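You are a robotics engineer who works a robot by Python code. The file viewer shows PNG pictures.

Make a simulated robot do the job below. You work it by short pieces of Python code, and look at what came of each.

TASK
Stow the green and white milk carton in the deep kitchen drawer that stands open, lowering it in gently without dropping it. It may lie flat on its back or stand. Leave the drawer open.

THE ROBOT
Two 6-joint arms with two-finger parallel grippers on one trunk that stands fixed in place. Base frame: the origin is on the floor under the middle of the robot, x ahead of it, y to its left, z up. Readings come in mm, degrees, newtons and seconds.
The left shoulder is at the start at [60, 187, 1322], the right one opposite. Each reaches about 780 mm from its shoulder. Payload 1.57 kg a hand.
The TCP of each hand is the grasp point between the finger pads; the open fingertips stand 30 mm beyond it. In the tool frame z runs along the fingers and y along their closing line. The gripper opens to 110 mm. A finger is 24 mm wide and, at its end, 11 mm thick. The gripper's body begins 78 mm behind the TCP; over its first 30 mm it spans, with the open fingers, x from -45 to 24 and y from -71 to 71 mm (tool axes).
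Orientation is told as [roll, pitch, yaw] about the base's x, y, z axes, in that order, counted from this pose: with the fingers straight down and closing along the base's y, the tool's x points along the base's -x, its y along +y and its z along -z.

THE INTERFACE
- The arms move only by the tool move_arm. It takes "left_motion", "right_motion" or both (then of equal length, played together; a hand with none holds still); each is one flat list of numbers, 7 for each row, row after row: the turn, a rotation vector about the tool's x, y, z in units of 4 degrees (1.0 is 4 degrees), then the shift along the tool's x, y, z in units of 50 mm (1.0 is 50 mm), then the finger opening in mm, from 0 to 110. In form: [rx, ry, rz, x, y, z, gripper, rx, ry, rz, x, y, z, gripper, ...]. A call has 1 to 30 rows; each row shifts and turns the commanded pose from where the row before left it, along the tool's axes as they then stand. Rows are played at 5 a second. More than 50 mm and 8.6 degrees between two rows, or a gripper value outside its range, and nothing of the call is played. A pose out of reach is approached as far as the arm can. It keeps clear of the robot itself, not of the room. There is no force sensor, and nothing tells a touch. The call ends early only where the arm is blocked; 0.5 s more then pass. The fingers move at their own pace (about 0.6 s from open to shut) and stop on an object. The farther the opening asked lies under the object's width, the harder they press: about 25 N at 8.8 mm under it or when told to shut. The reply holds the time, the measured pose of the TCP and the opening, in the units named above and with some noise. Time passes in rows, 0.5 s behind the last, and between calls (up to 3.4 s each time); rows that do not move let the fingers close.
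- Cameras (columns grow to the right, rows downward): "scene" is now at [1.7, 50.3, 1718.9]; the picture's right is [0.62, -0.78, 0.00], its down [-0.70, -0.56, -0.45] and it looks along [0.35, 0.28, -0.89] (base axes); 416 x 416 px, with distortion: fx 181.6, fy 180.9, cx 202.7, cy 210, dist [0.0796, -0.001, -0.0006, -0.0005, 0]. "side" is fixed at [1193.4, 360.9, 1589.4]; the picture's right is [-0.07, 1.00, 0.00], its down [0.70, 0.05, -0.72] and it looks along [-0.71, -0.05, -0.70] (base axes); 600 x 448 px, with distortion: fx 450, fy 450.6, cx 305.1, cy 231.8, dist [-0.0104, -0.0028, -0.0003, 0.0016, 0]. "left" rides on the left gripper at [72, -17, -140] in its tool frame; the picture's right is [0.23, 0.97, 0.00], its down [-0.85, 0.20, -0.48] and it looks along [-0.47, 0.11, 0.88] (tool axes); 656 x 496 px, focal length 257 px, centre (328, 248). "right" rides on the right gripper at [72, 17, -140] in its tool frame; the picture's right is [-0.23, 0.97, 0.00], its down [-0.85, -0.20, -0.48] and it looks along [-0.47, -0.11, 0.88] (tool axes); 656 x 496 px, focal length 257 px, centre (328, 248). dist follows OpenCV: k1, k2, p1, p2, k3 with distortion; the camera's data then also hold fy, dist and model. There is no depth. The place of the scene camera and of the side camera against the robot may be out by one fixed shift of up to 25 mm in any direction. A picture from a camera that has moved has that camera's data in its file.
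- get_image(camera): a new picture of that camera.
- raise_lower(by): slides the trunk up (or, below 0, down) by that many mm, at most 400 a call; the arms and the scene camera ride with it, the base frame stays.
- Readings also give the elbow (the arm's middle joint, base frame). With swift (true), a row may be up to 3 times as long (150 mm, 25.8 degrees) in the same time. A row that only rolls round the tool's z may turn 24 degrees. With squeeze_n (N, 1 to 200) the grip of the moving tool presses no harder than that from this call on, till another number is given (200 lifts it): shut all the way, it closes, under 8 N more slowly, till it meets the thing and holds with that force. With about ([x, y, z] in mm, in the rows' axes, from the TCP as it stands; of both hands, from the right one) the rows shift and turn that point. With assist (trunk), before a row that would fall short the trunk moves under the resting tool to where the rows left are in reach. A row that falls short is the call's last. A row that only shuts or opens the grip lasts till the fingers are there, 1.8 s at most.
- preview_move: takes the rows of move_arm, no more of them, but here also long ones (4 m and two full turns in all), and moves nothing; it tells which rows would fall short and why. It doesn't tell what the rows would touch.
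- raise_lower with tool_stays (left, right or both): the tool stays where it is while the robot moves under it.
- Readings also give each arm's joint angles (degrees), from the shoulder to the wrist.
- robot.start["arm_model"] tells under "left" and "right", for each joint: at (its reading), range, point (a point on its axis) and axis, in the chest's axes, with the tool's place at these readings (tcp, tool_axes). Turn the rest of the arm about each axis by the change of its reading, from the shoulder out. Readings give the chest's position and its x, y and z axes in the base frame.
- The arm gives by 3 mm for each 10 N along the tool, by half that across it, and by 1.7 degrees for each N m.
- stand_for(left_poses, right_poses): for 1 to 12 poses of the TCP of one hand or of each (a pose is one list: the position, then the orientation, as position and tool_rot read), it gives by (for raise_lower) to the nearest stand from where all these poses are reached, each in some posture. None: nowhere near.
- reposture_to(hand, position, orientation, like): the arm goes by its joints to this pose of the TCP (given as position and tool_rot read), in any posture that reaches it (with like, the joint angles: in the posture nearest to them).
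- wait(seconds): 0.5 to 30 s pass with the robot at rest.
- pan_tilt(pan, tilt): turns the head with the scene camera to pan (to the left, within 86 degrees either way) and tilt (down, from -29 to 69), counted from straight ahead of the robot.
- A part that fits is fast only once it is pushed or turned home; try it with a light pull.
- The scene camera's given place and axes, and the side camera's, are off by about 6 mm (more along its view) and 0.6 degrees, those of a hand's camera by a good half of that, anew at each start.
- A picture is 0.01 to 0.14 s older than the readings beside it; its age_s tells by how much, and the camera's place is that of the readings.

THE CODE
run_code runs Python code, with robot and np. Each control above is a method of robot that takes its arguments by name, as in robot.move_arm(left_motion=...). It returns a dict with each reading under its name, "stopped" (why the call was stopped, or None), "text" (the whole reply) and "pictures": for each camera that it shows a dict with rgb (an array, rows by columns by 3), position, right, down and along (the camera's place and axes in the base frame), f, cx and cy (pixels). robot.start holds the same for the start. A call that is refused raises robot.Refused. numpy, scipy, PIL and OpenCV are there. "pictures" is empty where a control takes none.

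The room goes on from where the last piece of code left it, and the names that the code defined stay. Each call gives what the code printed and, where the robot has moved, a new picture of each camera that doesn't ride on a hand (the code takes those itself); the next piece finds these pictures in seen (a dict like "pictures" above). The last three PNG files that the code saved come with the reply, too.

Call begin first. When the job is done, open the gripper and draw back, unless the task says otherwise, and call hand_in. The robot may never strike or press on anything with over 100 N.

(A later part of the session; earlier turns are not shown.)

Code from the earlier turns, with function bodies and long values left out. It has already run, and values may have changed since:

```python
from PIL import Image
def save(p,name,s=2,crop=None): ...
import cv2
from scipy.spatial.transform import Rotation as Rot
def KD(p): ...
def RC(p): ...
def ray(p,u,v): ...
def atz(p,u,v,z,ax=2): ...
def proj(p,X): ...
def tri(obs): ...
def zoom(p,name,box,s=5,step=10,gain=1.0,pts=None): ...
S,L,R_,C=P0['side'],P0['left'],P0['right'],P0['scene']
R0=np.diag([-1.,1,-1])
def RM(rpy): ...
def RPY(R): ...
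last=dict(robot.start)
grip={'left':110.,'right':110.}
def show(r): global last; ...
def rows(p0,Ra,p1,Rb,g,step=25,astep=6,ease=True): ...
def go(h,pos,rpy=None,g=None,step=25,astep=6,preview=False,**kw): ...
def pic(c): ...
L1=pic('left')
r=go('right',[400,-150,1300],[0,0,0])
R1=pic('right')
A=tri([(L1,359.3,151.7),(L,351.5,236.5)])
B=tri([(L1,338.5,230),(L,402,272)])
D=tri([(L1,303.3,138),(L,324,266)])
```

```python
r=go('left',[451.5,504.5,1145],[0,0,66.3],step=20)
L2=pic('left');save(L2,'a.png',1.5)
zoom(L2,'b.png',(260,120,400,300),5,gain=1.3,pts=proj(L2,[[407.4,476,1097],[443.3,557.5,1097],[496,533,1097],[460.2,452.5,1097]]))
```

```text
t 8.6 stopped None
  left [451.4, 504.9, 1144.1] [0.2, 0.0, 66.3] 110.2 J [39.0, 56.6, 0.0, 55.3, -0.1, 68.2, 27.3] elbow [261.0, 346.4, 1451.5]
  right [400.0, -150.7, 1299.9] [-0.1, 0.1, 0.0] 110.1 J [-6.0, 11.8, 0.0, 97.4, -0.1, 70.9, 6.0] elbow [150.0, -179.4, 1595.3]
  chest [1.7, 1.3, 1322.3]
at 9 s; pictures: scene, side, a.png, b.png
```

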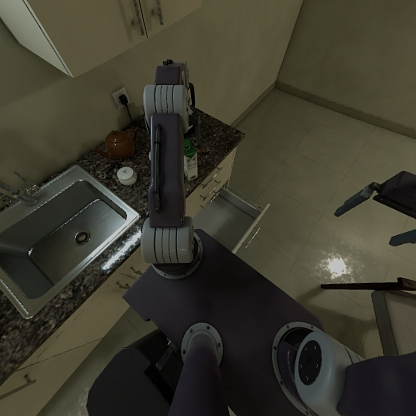

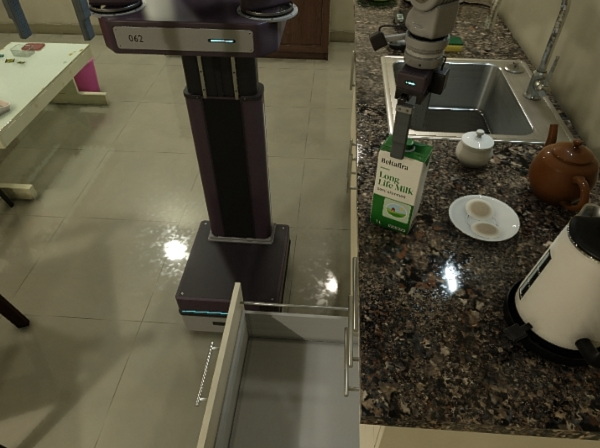

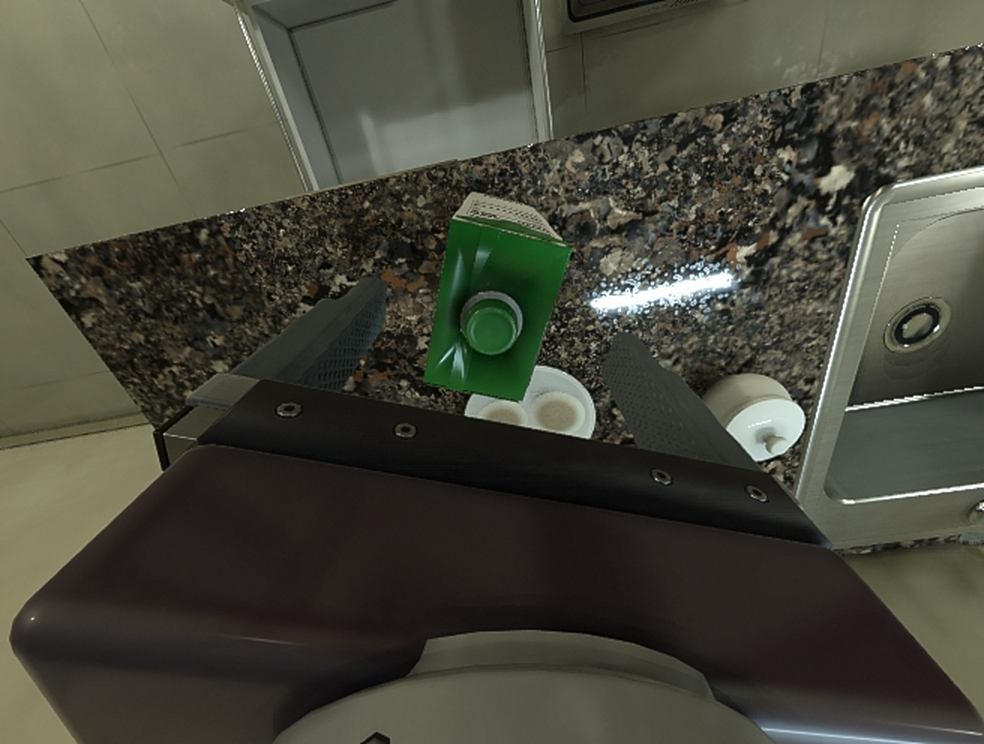

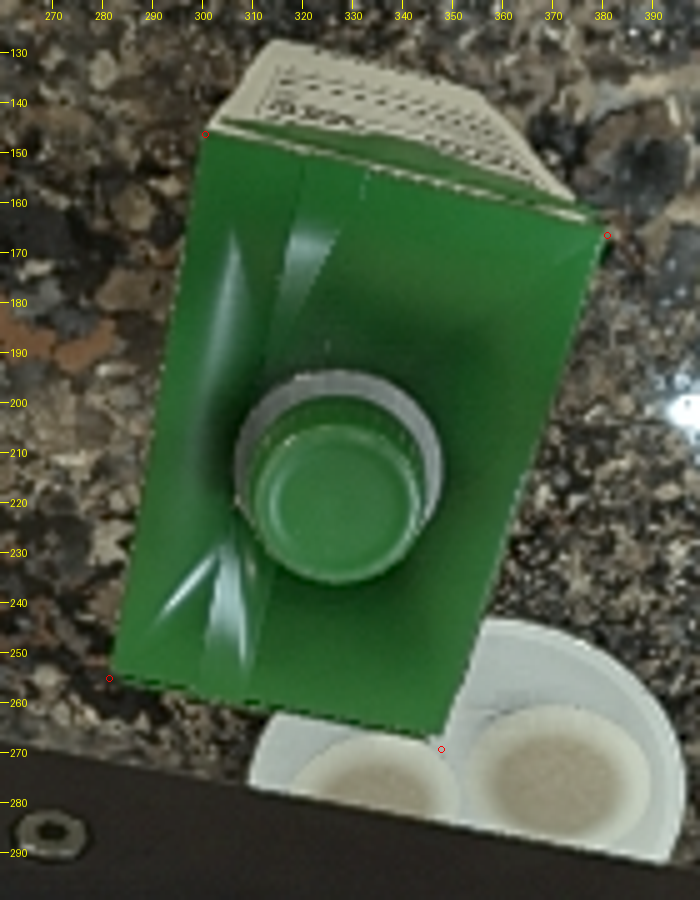

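```python
r=go('left',[451.3,504,1057],[0,0,66.3],step=15)
L3=pic('left');save(L3,'a.png',1.5)
S3=pic('side');zoom(S3,'b.png',(340,60,470,245),5,gain=1.3)
```

```text
t 10.7 stopped None
  left [453.2, 503.4, 1056.7] [-0.4, 0.1, 66.3] 110.2 J [39.1, 65.2, 0.0, 58.1, 0.5, 56.5, 26.9] elbow [270.9, 360.7, 1408.3]
  right [399.9, -150.8, 1299.9] [-0.1, 0.1, 0.0] 110.1 J [-6.0, 11.7, 0.0, 97.4, -0.1, 70.9, 6.0] elbow [150.0, -179.4, 1595.3]
  chest [1.6, 1.3, 1322.3]
at 11 s; pictures: scene, side, a.png, b.png
```

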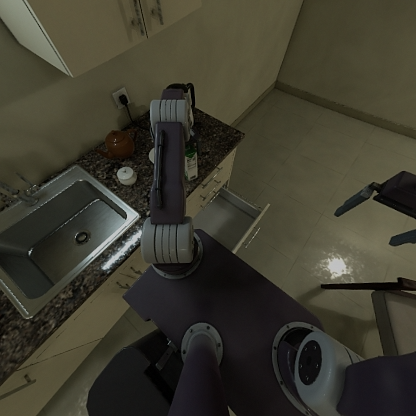

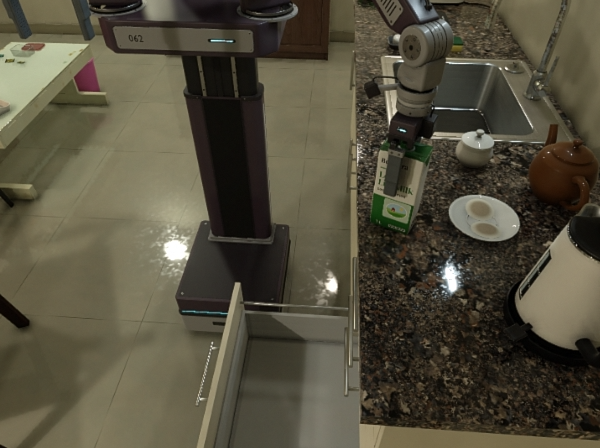

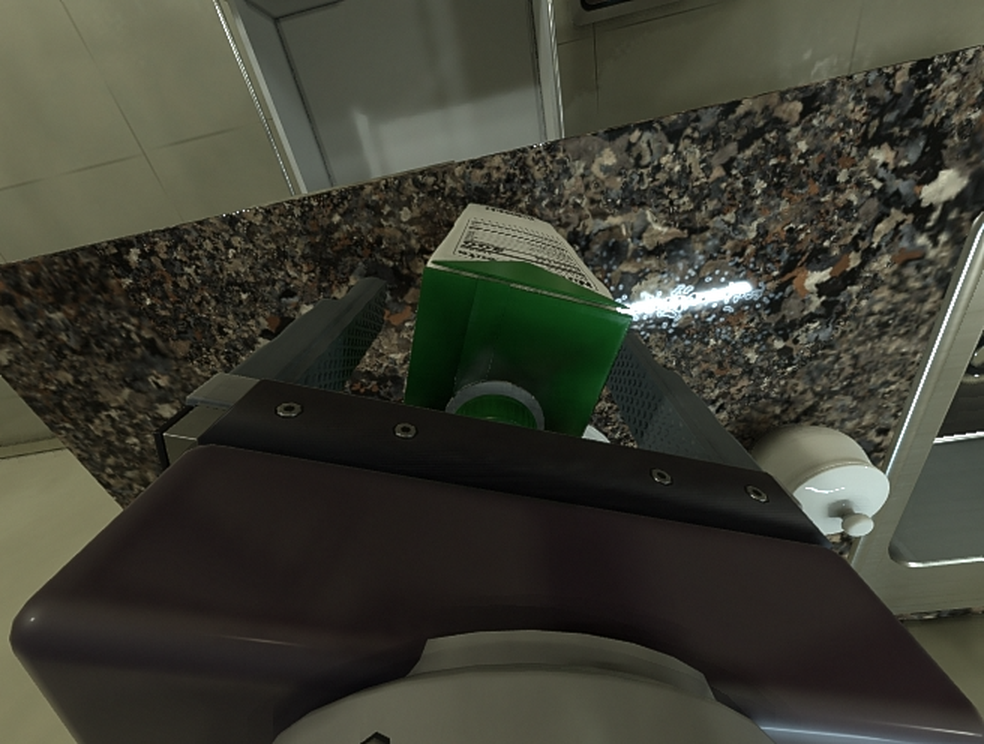

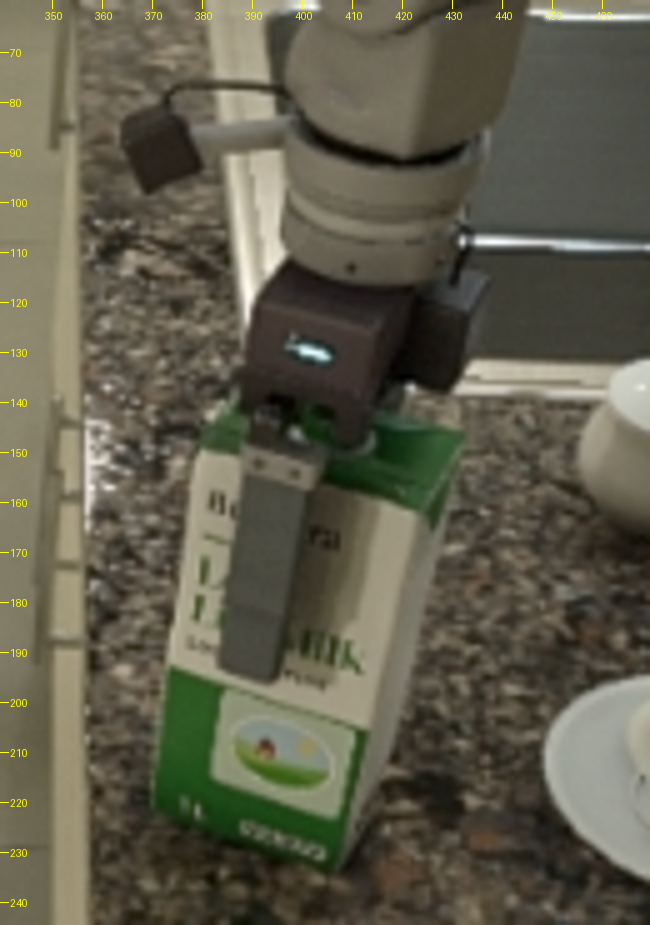

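```python
m=[]
for g in (90,75,66,60,55,50,45,40,40,40): m+=[0,0,0,0,0,0,g]
r=robot.move_arm(left_motion=m);show(r);grip['left']=40.
Pg=np.array(r['left_position'])
L4=pic('left');S4=pic('side')
r=go('left',Pg+[0,0,30],[0,0,66.3],step=8)
r=robot.wait(seconds=1);show(r)
L5=pic('left');S5=pic('side')
Image.fromarray(np.hstack([L4['rgb'][100:330,230:470],L5['rgb'][100:330,230:470]])).resize((1440,690),Image.LANCZOS).save('a.png')
Image.fromarray(np.hstack([S4['rgb'][60:245,340:470],S5['rgb'][60:245,340:470]])).resize((1040,740),Image.LANCZOS).save('b.png')
```

```text
t 13.7 stopped None
  left [453.5, 502.9, 1057.2] [-0.6, -0.1, 66.6] 59.4 J [39.1, 64.8, 0.0, 58.9, 0.6, 55.8, 27.2] elbow [270.6, 359.1, 1414.8]
  right [399.7, -150.0, 1299.6] [-0.1, 0.1, 0.0] 110.1 J [-6.0, 11.7, 0.0, 97.4, -0.1, 70.9, 6.0] elbow [150.0, -179.4, 1595.3]
  chest [1.8, 1.3, 1322.3]
t 15.3 stopped None
  left [454.0, 503.9, 1089.6] [0.1, 0.0, 66.1] 59.4 J [38.8, 61.9, 0.0, 57.5, 0.0, 60.6, 27.4] elbow [270.8, 354.3, 1427.9]
  right [399.8, -149.9, 1299.6] [-0.1, 0.1, 0.0] 110.1 J [-5.9, 11.7, 0.0, 97.4, 0.0, 70.9, 5.9] elbow [150.0, -179.4, 1595.3]
  chest [2.1, 2.3, 1321.0]
t 16.3 stopped None
  left [453.8, 504.3, 1089.7] [0.1, 0.0, 66.1] 59.4 J [38.8, 61.9, 0.0, 57.5, 0.0, 60.6, 27.3] elbow [270.8, 354.3, 1427.9]
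  right [399.9, -149.7, 1299.7] [-0.1, 0.1, 0.0] 110.1 J [-5.9, 11.7, 0.0, 97.4, 0.0, 70.9, 5.9] elbow [150.0, -179.4, 1595.3]
  chest [2.1, 2.5, 1321.0]
at 16 s; pictures: scene, side, a.png, b.png
```

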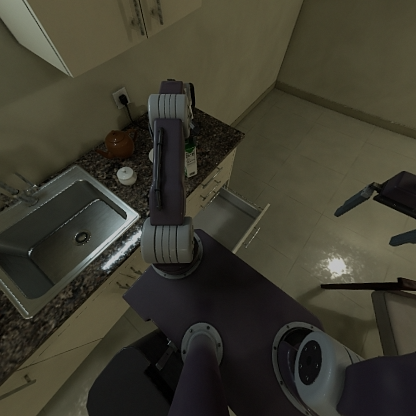

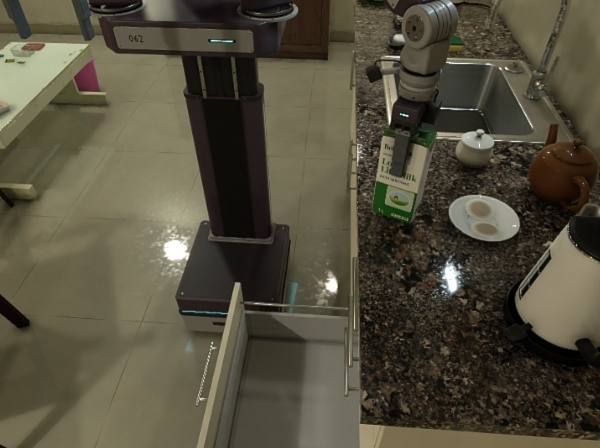

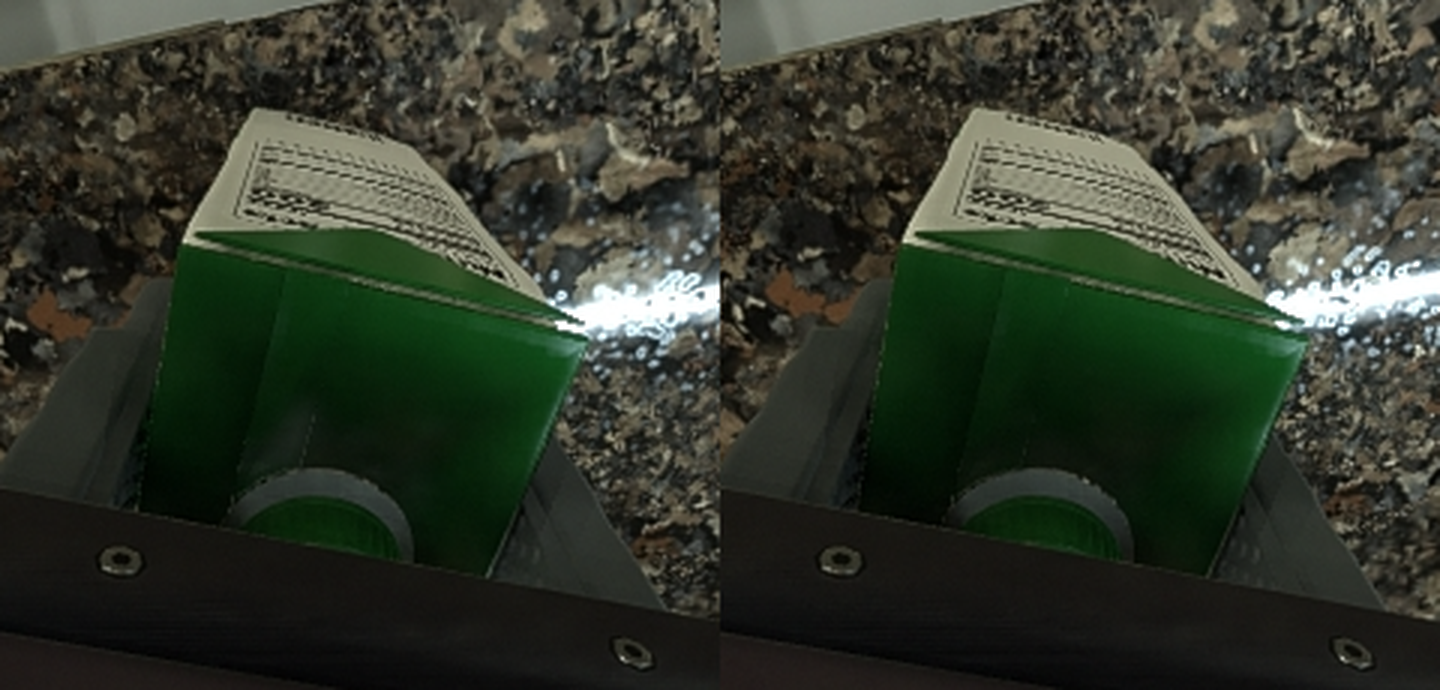

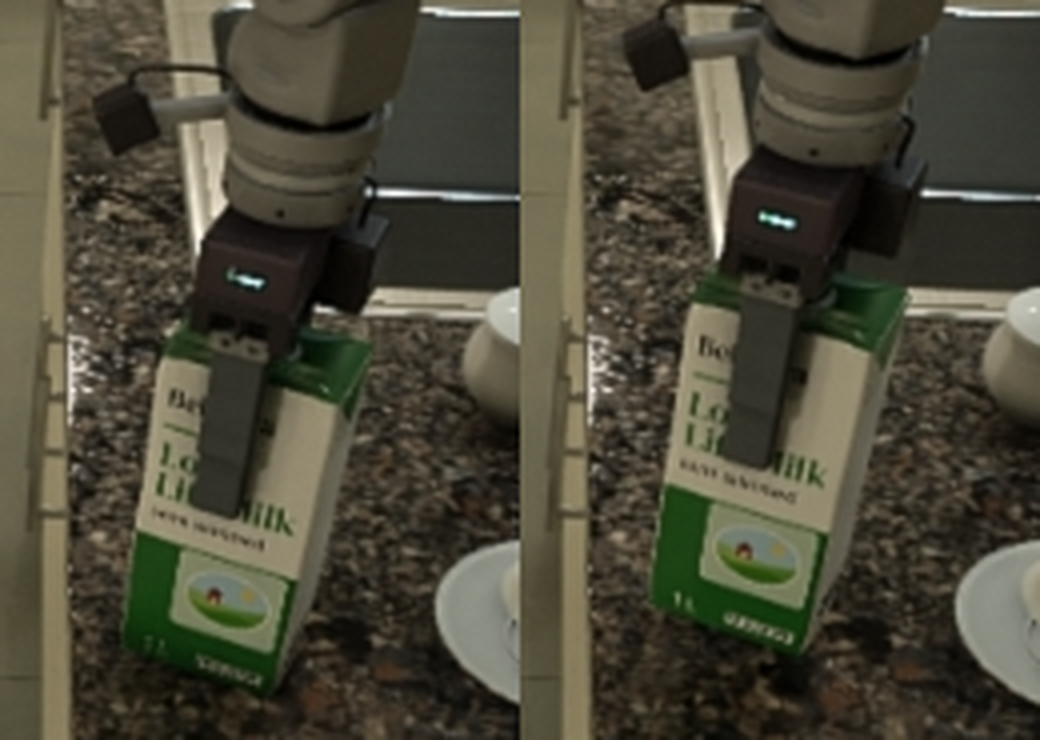

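```python
r=go('left',[453,503,1115],[0,0,66.3],step=12)
go('left',[530,255,1115],[0,0,90],preview=True)
r=go('left',[530,255,1115],[0,0,90],step=18,astep=3)
L6=pic('left');save(L6,'a.png',1.5)
# counter height from granite features
sift=cv2.SIFT_create()
def match(p,q):
    k1,d1=sift.detectAndCompute(cv2.cvtColor(p['rgb'],cv2.COLOR_RGB2GRAY),None);k2,d2=sift.detectAndCompute(cv2.cvtColor(q['rgb'],cv2.COLOR_RGB2GRAY),None)
    out=[]
    for a,b in cv2.BFMatcher().knnMatch(d1,d2,k=2):
        if a.distance<.75*b.distance:
            X,e=tri([(p,*k1[a.queryIdx].pt),(q,*k2[a.trainIdx].pt)])
            if np.abs(e).max()<4: out.append(X)
    return np.array(out)
for n,(p,q) in dict(a=(L,L1),b=(L1,L3),c=(L3,L6),d=(L1,L6),e=(L,L6)).items():
    X=match(p,q)
    if len(X):
        X=X[(X[:,2]>860)&(X[:,2]<950)]
        if len(X): print(n,len(X),np.percentile(X[:,2],[25,50,75]))
print(robot.stand_for(left_poses=[[530,255,325,0,0,90],[530,255,400,0,0,90]]))
```

```text
t 17.6 stopped None
  left [453.5, 502.8, 1113.3] [0.0, 0.0, 66.1] 59.4 J [38.8, 58.7, 0.0, 58.2, 0.0, 63.0, 27.4] elbow [262.9, 350.0, 1442.3]
  right [399.9, -149.6, 1299.6] [-0.1, 0.1, 0.0] 110.1 J [-5.9, 11.7, 0.0, 97.4, -0.1, 70.9, 5.9] elbow [150.0, -179.4, 1595.3]
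  chest [2.1, 2.5, 1321.1]
every row is in reach
t 22.1 stopped None
  left [530.4, 256.2, 1114.0] [0.3, 0.1, 90.2] 59.4 J [8.3, 52.1, 0.0, 71.7, 0.1, 56.3, 82.0] elbow [301.1, 222.4, 1471.1]
  right [399.1, -151.7, 1300.7] [-0.1, 0.1, 0.0] 110.1 J [-6.0, 11.6, 0.0, 97.5, -0.1, 70.9, 6.0] elbow [150.0, -179.4, 1595.3]
  chest [1.9, 0.5, 1321.6]
a 151 [909.9 911.1 912.3]
b 300 [904.6 906.2 907.2]
c 2 [902.65 902.8  902.95]
d 18 [901.625 902.    902.475]
{'stopped': None, 'text': 'by: -700.0', 'by': -700.0, 'pictures': {}}
at 22 s; pictures: scene, side, a.png
```

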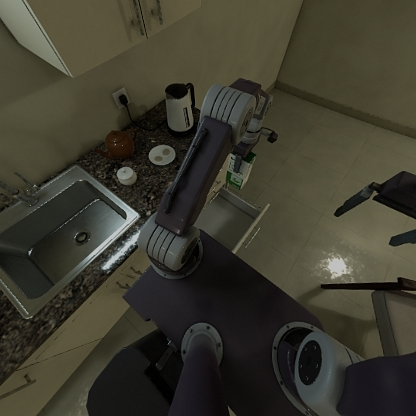

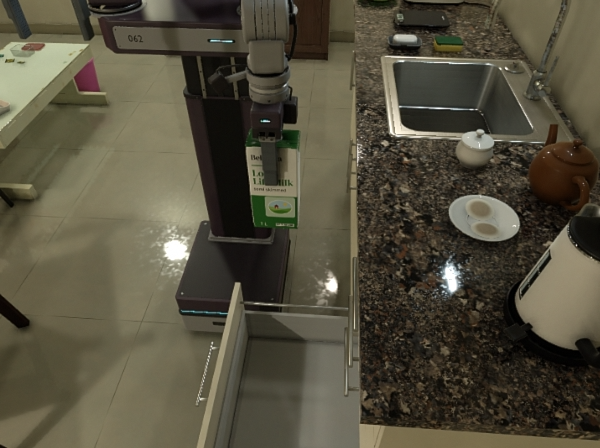

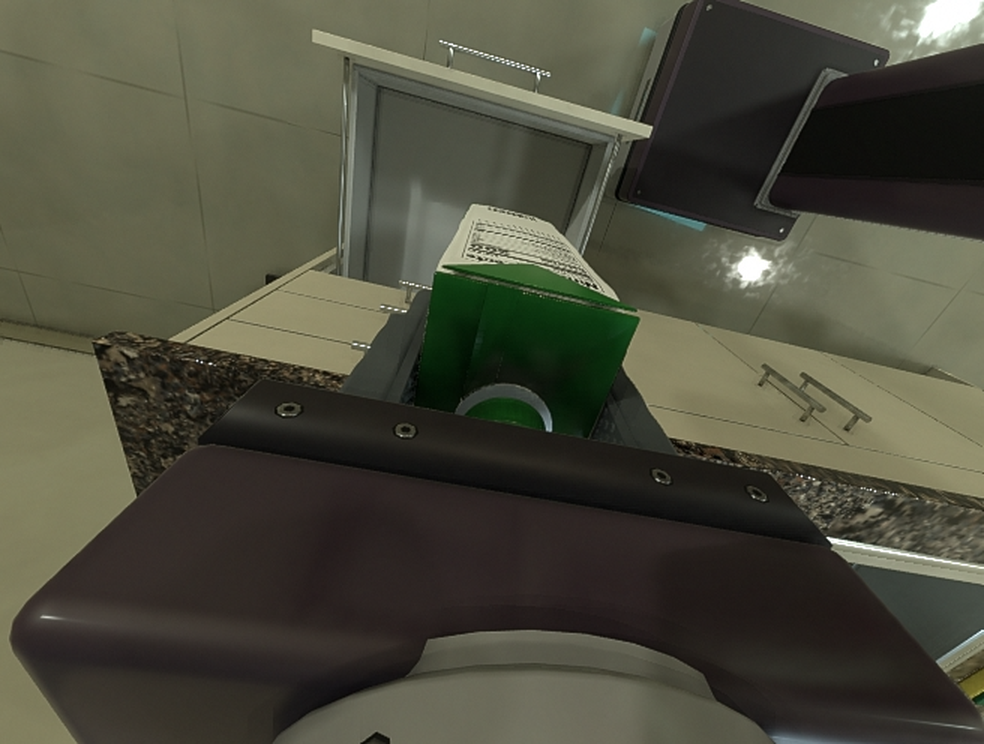

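```python
r=robot.raise_lower(by=-250);show(r)
L7=pic('left');R7=pic('right')
print(np.abs(L7['rgb'][180:260,300:400].astype(int)-L6['rgb'][180:260,300:400]).mean())
if not r['stopped'] and abs(r['left_width']-59.4)<1.5:
    r=robot.raise_lower(by=-220);show(r)
L8=pic('left');R8=pic('right')
save(L7,'a.png',1.5);save(L8,'b.png',1.5);save(R8,'c.png',1.5)
```

```text
t 25.7 stopped None
  left [530.2, 256.4, 865.4] [0.3, 0.1, 90.2] 59.4 J [8.4, 52.1, 0.0, 71.7, 0.0, 56.3, 81.9] elbow [304.4, 224.1, 1219.3]
  right [398.1, -151.1, 1050.8] [-0.1, 0.1, 0.0] 110.1 J [-6.0, 11.7, 0.0, 97.4, -0.1, 70.9, 6.1] elbow [151.1, -178.2, 1344.3]
  chest [1.5, 0.6, 1071.5]
3.05275
t 29.0 stopped None
  left [529.1, 255.8, 643.9] [0.3, 0.1, 90.2] 59.4 J [8.3, 52.2, 0.0, 71.5, 0.1, 56.4, 82.0] elbow [302.5, 223.1, 1002.0]
  right [398.4, -151.5, 831.9] [-0.1, 0.1, 0.0] 110.1 J [-6.0, 11.8, 0.0, 97.1, -0.1, 71.1, 6.0] elbow [151.4, -179.2, 1126.0]
  chest [1.9, 0.9, 851.2]
at 29 s; pictures: scene, side, a.png, b.png, c.png
```

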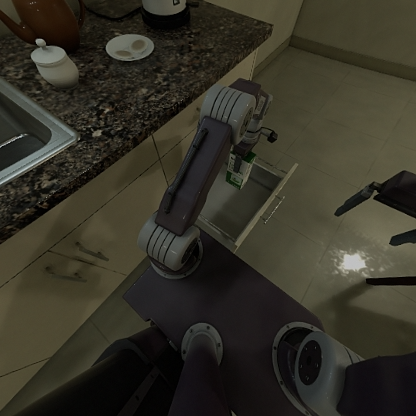

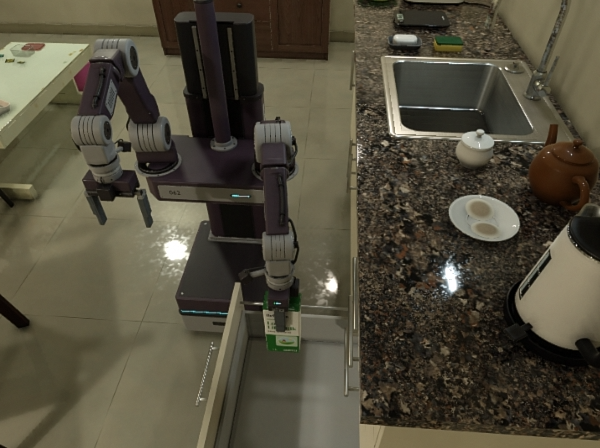

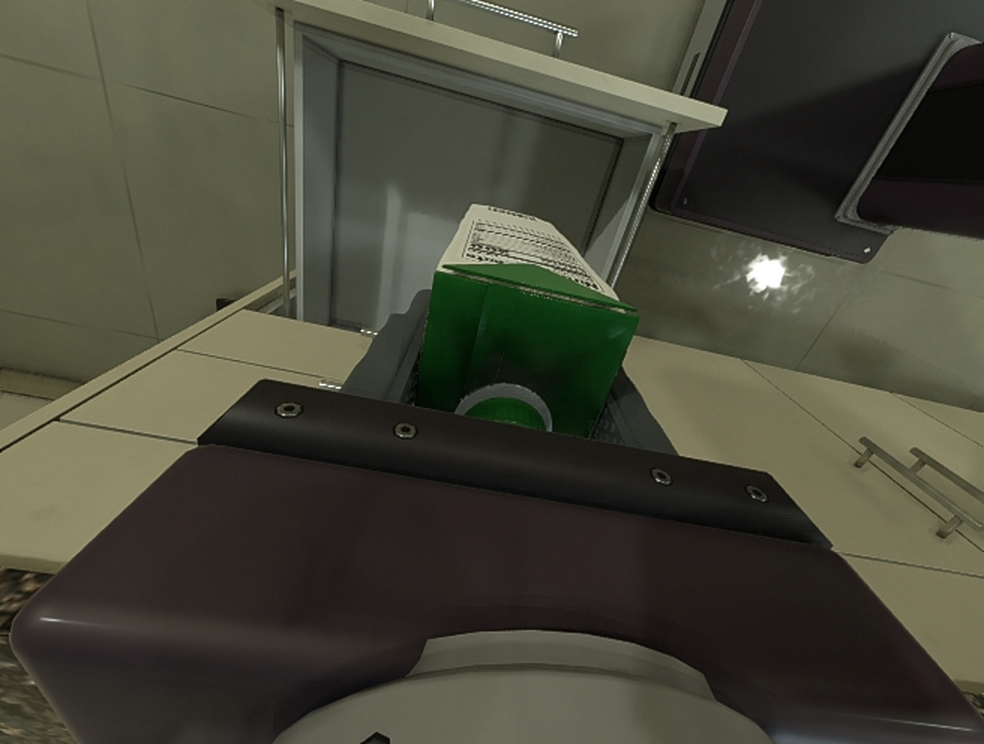

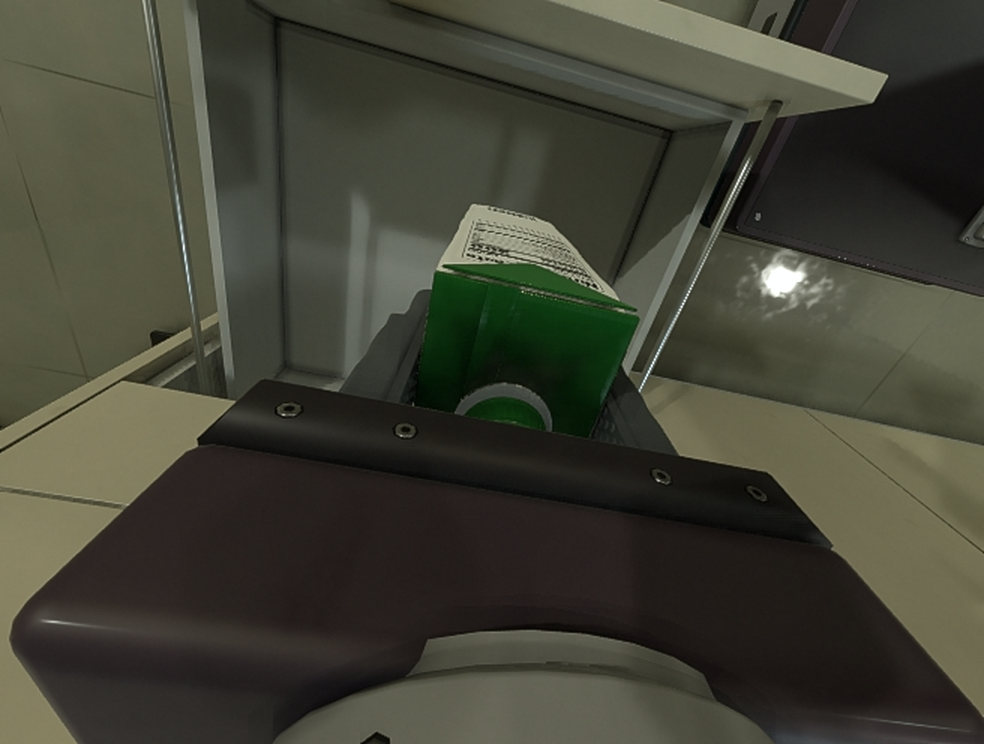

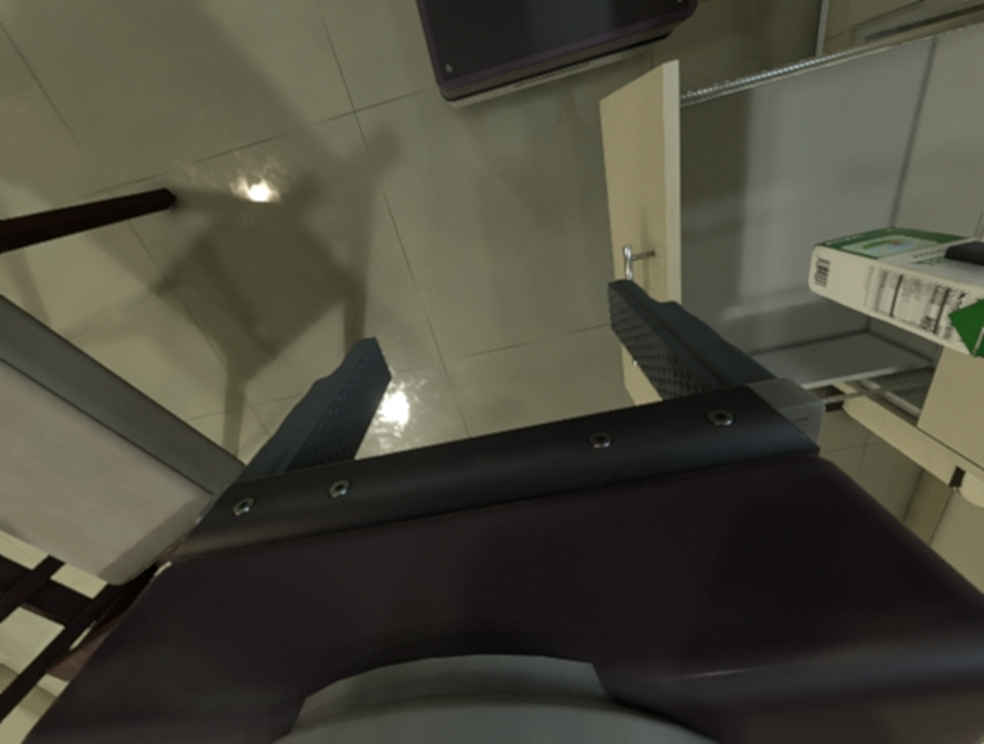

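```python
def mont(items,name,h=20,s=8,gain=1.6):
    ims=[]
    for p,u,v in items:
        zoom(p,'/tmp/z.png',(int(u)-h,int(v)-h,int(u)+h,int(v)+h),s,gain=gain);ims.append(np.array(Image.open('/tmp/z.png')))
    n=3
    while len(ims)%n: ims.append(ims[0]*0)
    Image.fromarray(np.vstack([np.hstack(ims[i:i+n]) for i in range(0,len(ims),n)])).save(name)
mont([(L6,252,57),(L7,226,40),(L8,184,20),(L6,395,96),(L7,416,92),(L8,447,87)],'a.png',s=10)
```

```text
at 29 s; pictures: z.png, a.png
```

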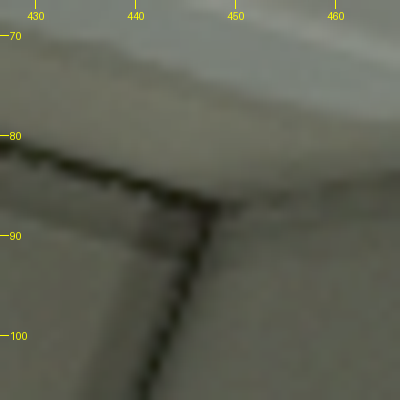

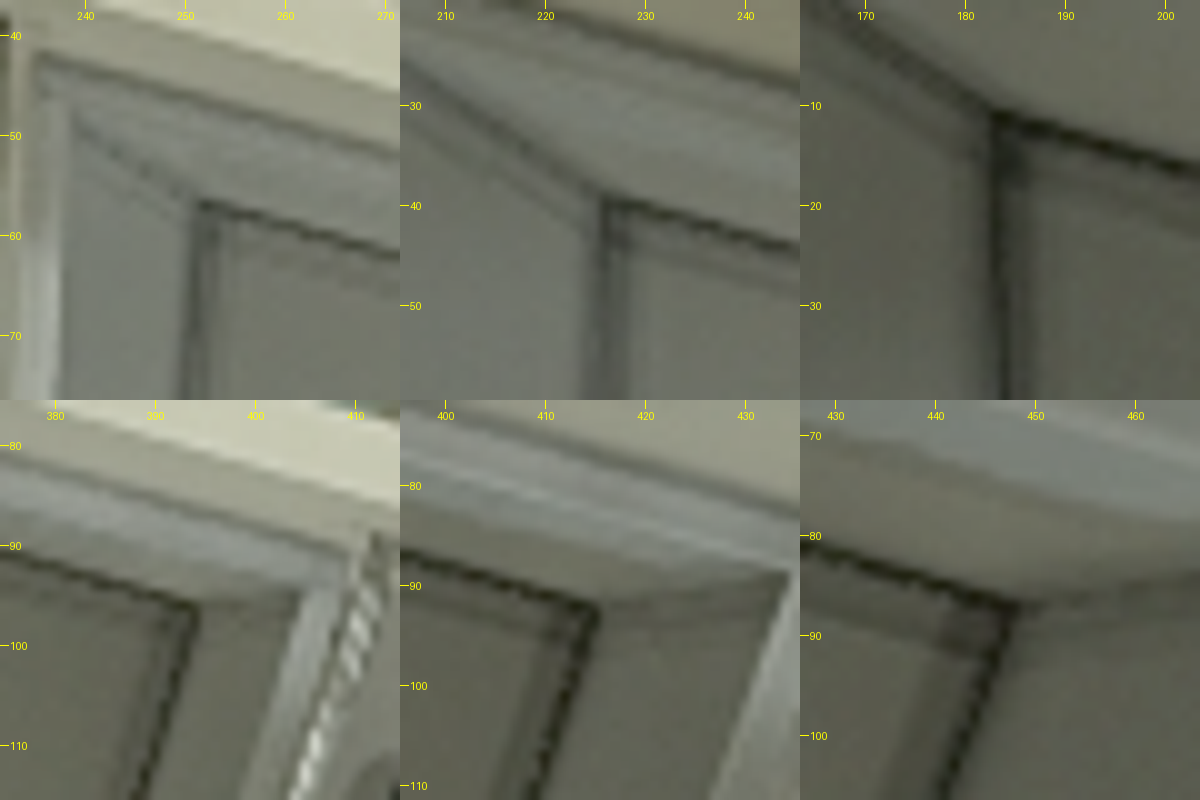

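```python
far=[(L6,251.3,56.7),(L7,226,39.6),(L8,183,11.2)]
near=[(L6,394,96.2),(L7,415,92.2),(L8,447.7,87)]
print(tri(far),tri(near))
for z in(175,185,195):
    print(z,[np.linalg.norm(atz(*a,z)-atz(*b,z)).round(1) for a,b in zip(far,near)])
print(tri(far+[(L1,202.5,29.5)]),tri(near+[(L,250,102)]))
zoom(R8,'a.png',(520,130,656,260),7,gain=1.3)
zoom(L8,'b.png',(280,120,440,230),7,gain=1.3)
```

```text
(array([835.2,  95.5, 169.6]), [[-0.0, 0.2], [-0.2, 0.2], [0.2, -0.8]]) (array([321.6,  91.8, 182.9]), [[0.1, 0.2], [-0.3, 0.4], [0.2, -0.9]])
175 [np.float64(513.1), np.float64(513.9), np.float64(514.8)]
185 [np.float64(508.4), np.float64(507.7), np.float64(506.3)]
195 [np.float64(503.6), np.float64(501.5), np.float64(497.9)]
(array([835. ,  95.5, 165.9]), [[0.3, 0.4], [0.4, 0.5], [1.3, -0.1], [-1.3, -0.2]]) (array([324.3,  95.4, 186.6]), [[-0.7, 1.1], [-1.3, 1.5], [-1.0, 0.6], [-2.3, -1.7]])
at 29 s; pictures: a.png, b.png
```

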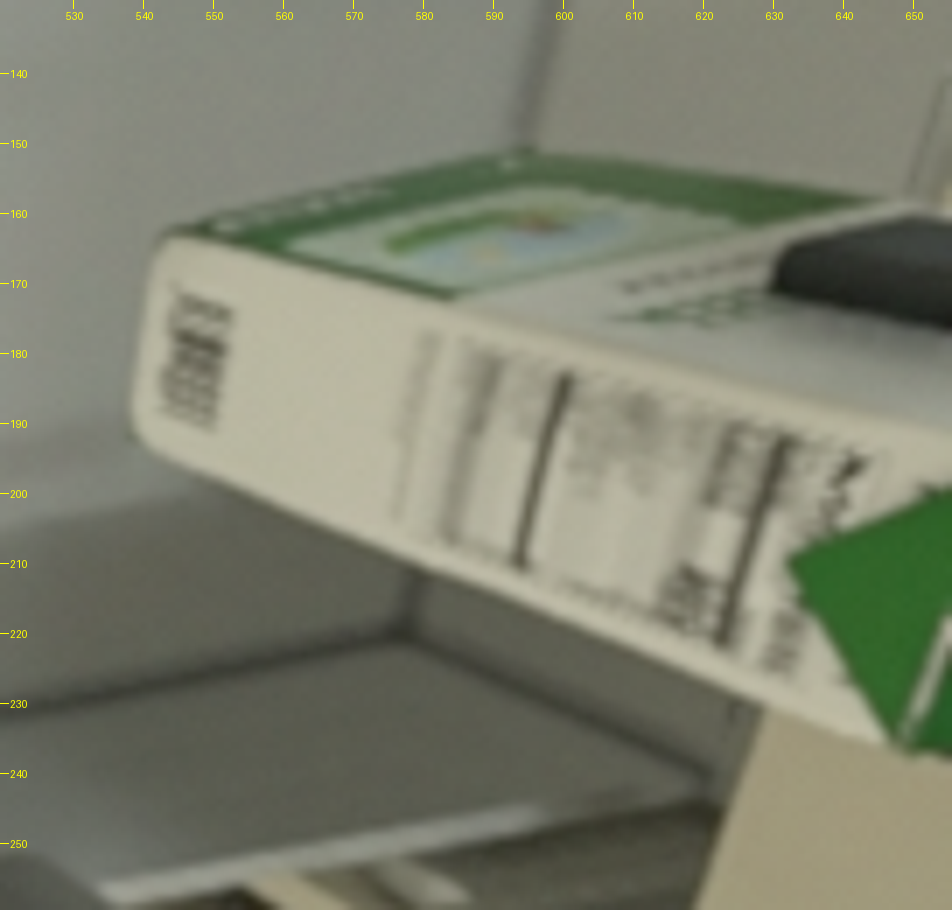

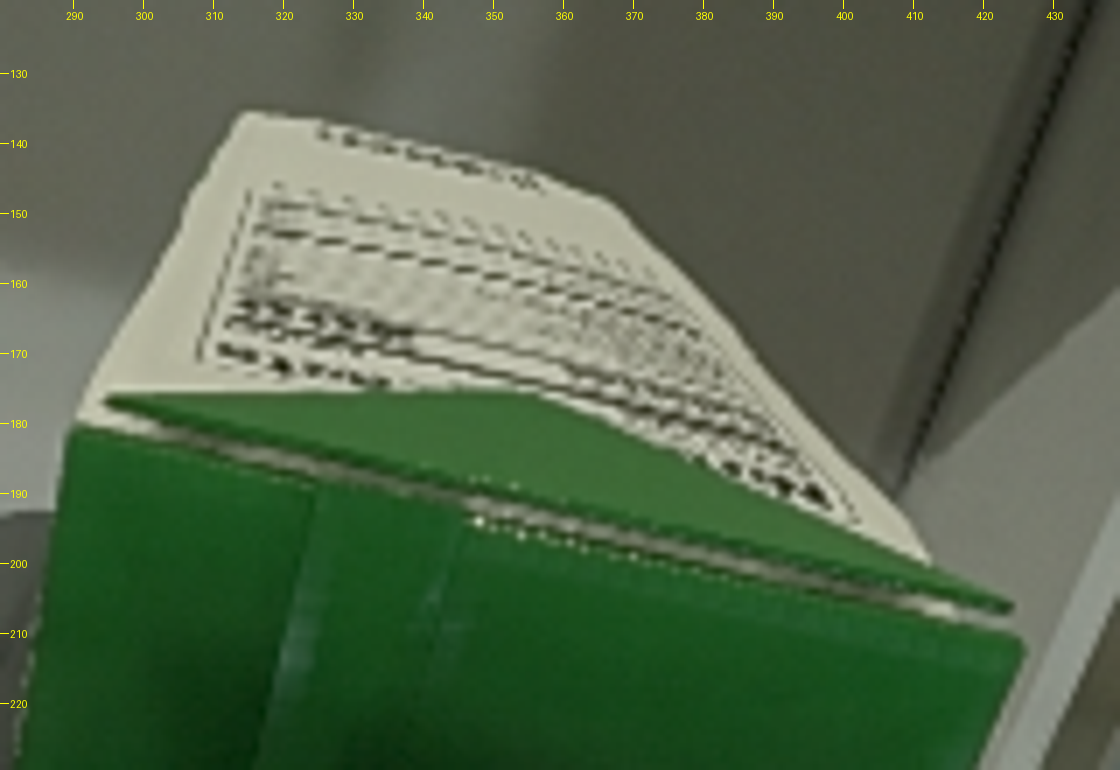

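```python
r=robot.raise_lower(by=-225);show(r)
L9=pic('left')
go('right',[450,-10,660],[0,0,45],preview=True)
r=go('right',[450,-10,660],[0,0,45],step=20,astep=4)
R9=pic('right');L9=pic('left')
save(L9,'a.png',1.5);save(R9,'b.png',1.5)
go('left',[530,255,310],[0,0,90],preview=True)
```

```text
t 32.4 stopped None
  left [529.4, 256.7, 418.6] [0.3, 0.1, 90.2] 59.4 J [8.3, 52.4, 0.0, 71.7, 0.1, 56.1, 82.0] elbow [303.4, 224.8, 776.5]
  right [398.0, -153.1, 606.5] [-0.1, 0.1, 0.0] 110.1 J [-6.0, 11.8, 0.0, 97.7, -0.1, 70.5, 6.0] elbow [149.1, -180.0, 902.0]
  chest [1.3, -0.5, 629.0]
every row is in reach
t 35.6 stopped None
  left [529.4, 256.9, 418.2] [0.3, 0.1, 90.2] 59.4 J [8.3, 52.3, 0.0, 71.7, 0.1, 56.0, 82.0] elbow [303.4, 224.8, 776.5]
  right [450.7, -9.0, 659.9] [0.0, -0.1, 45.0] 110.1 J [-24.5, 31.5, 0.0, 55.1, 0.1, 93.2, -20.6] elbow [221.4, -117.1, 855.3]
  chest [1.5, -0.3, 629.0]
every row is in reach
at 36 s; pictures: scene, side, a.png, b.png
```

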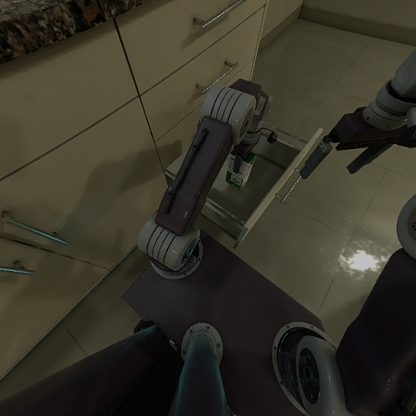

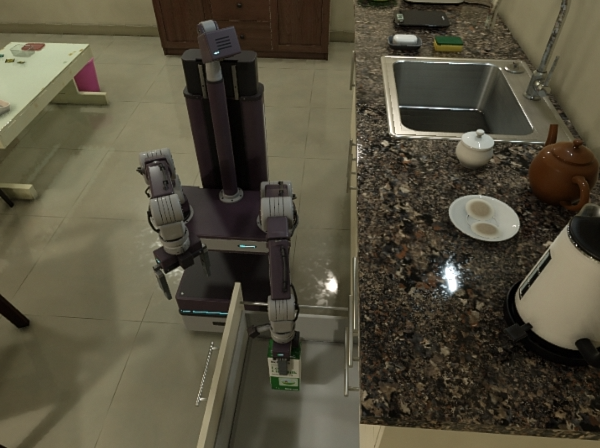

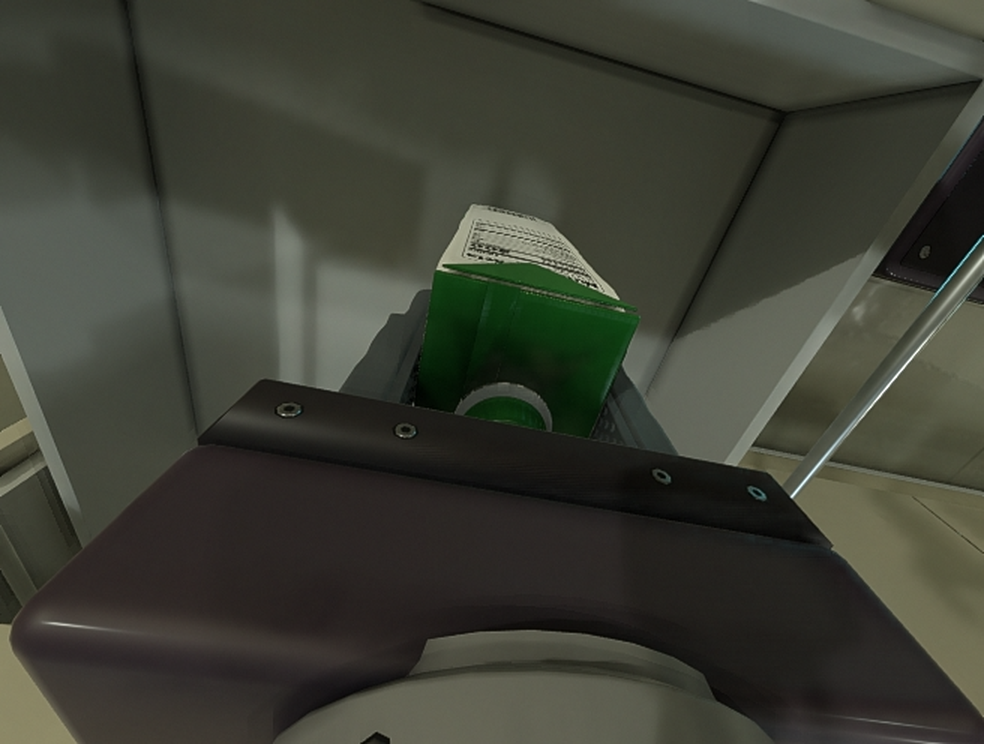

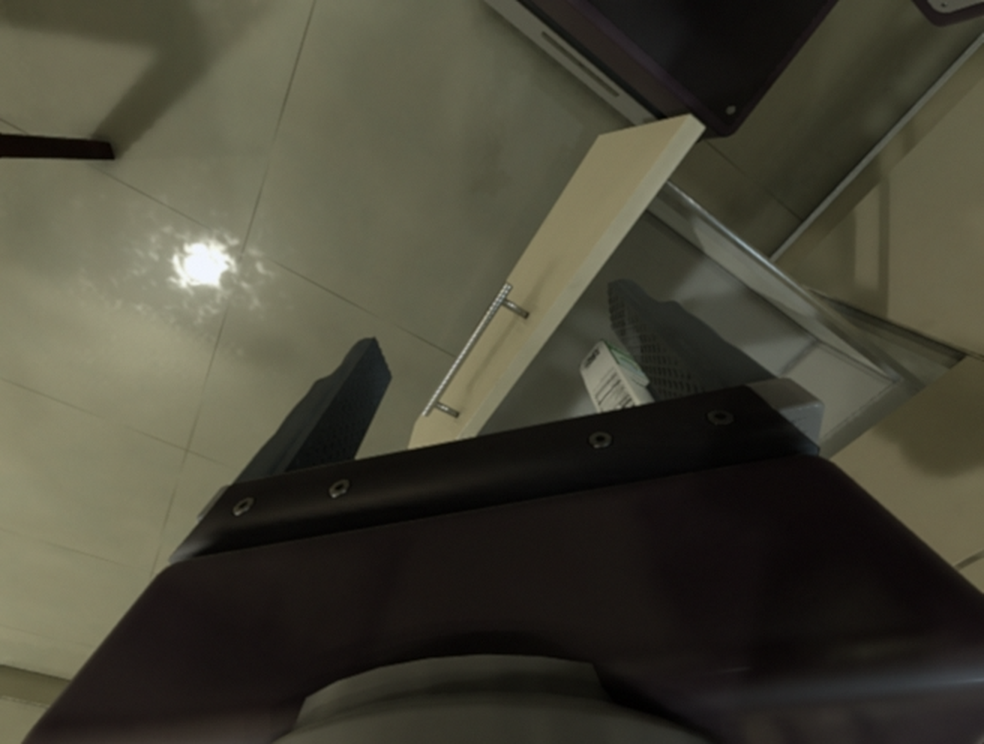

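```python
r=go('left',[530,256,356],[0,0,90],step=12)
r=robot.wait(seconds=.5);show(r)
L10=pic('left');R10=pic('right')
save(L10,'a.png',1.5)
mont([(L9,521,76),(L10,*proj(L10,[322,93,180])[0]),(R10,*proj(R10,[530,211,203])[0])],'b.png',s=10)
```

```text
t 38.3 stopped None
  left [530.1, 255.7, 357.6] [-0.2, -0.1, 90.4] 59.4 J [8.2, 59.8, 0.0, 71.9, -0.2, 48.1, 82.2] elbow [321.1, 221.8, 745.5]
  right [450.6, -8.7, 659.7] [0.0, -0.1, 45.0] 110.1 J [-24.6, 31.6, 0.0, 55.0, 0.0, 93.3, -20.4] elbow [220.5, -113.9, 853.7]
  chest [1.5, -0.2, 629.0]
t 38.8 stopped None
  left [530.2, 255.8, 357.7] [-0.2, -0.1, 90.4] 59.4 J [8.2, 59.8, 0.0, 71.9, -0.2, 48.1, 82.2] elbow [321.1, 221.8, 745.5]
  right [450.5, -8.7, 659.7] [0.0, -0.1, 45.0] 110.1 J [-24.6, 31.6, 0.0, 55.0, 0.0, 93.3, -20.4] elbow [220.5, -113.9, 853.7]
  chest [1.5, -0.2, 629.0]
at 39 s; pictures: scene, side, a.png, z.png, b.png
```

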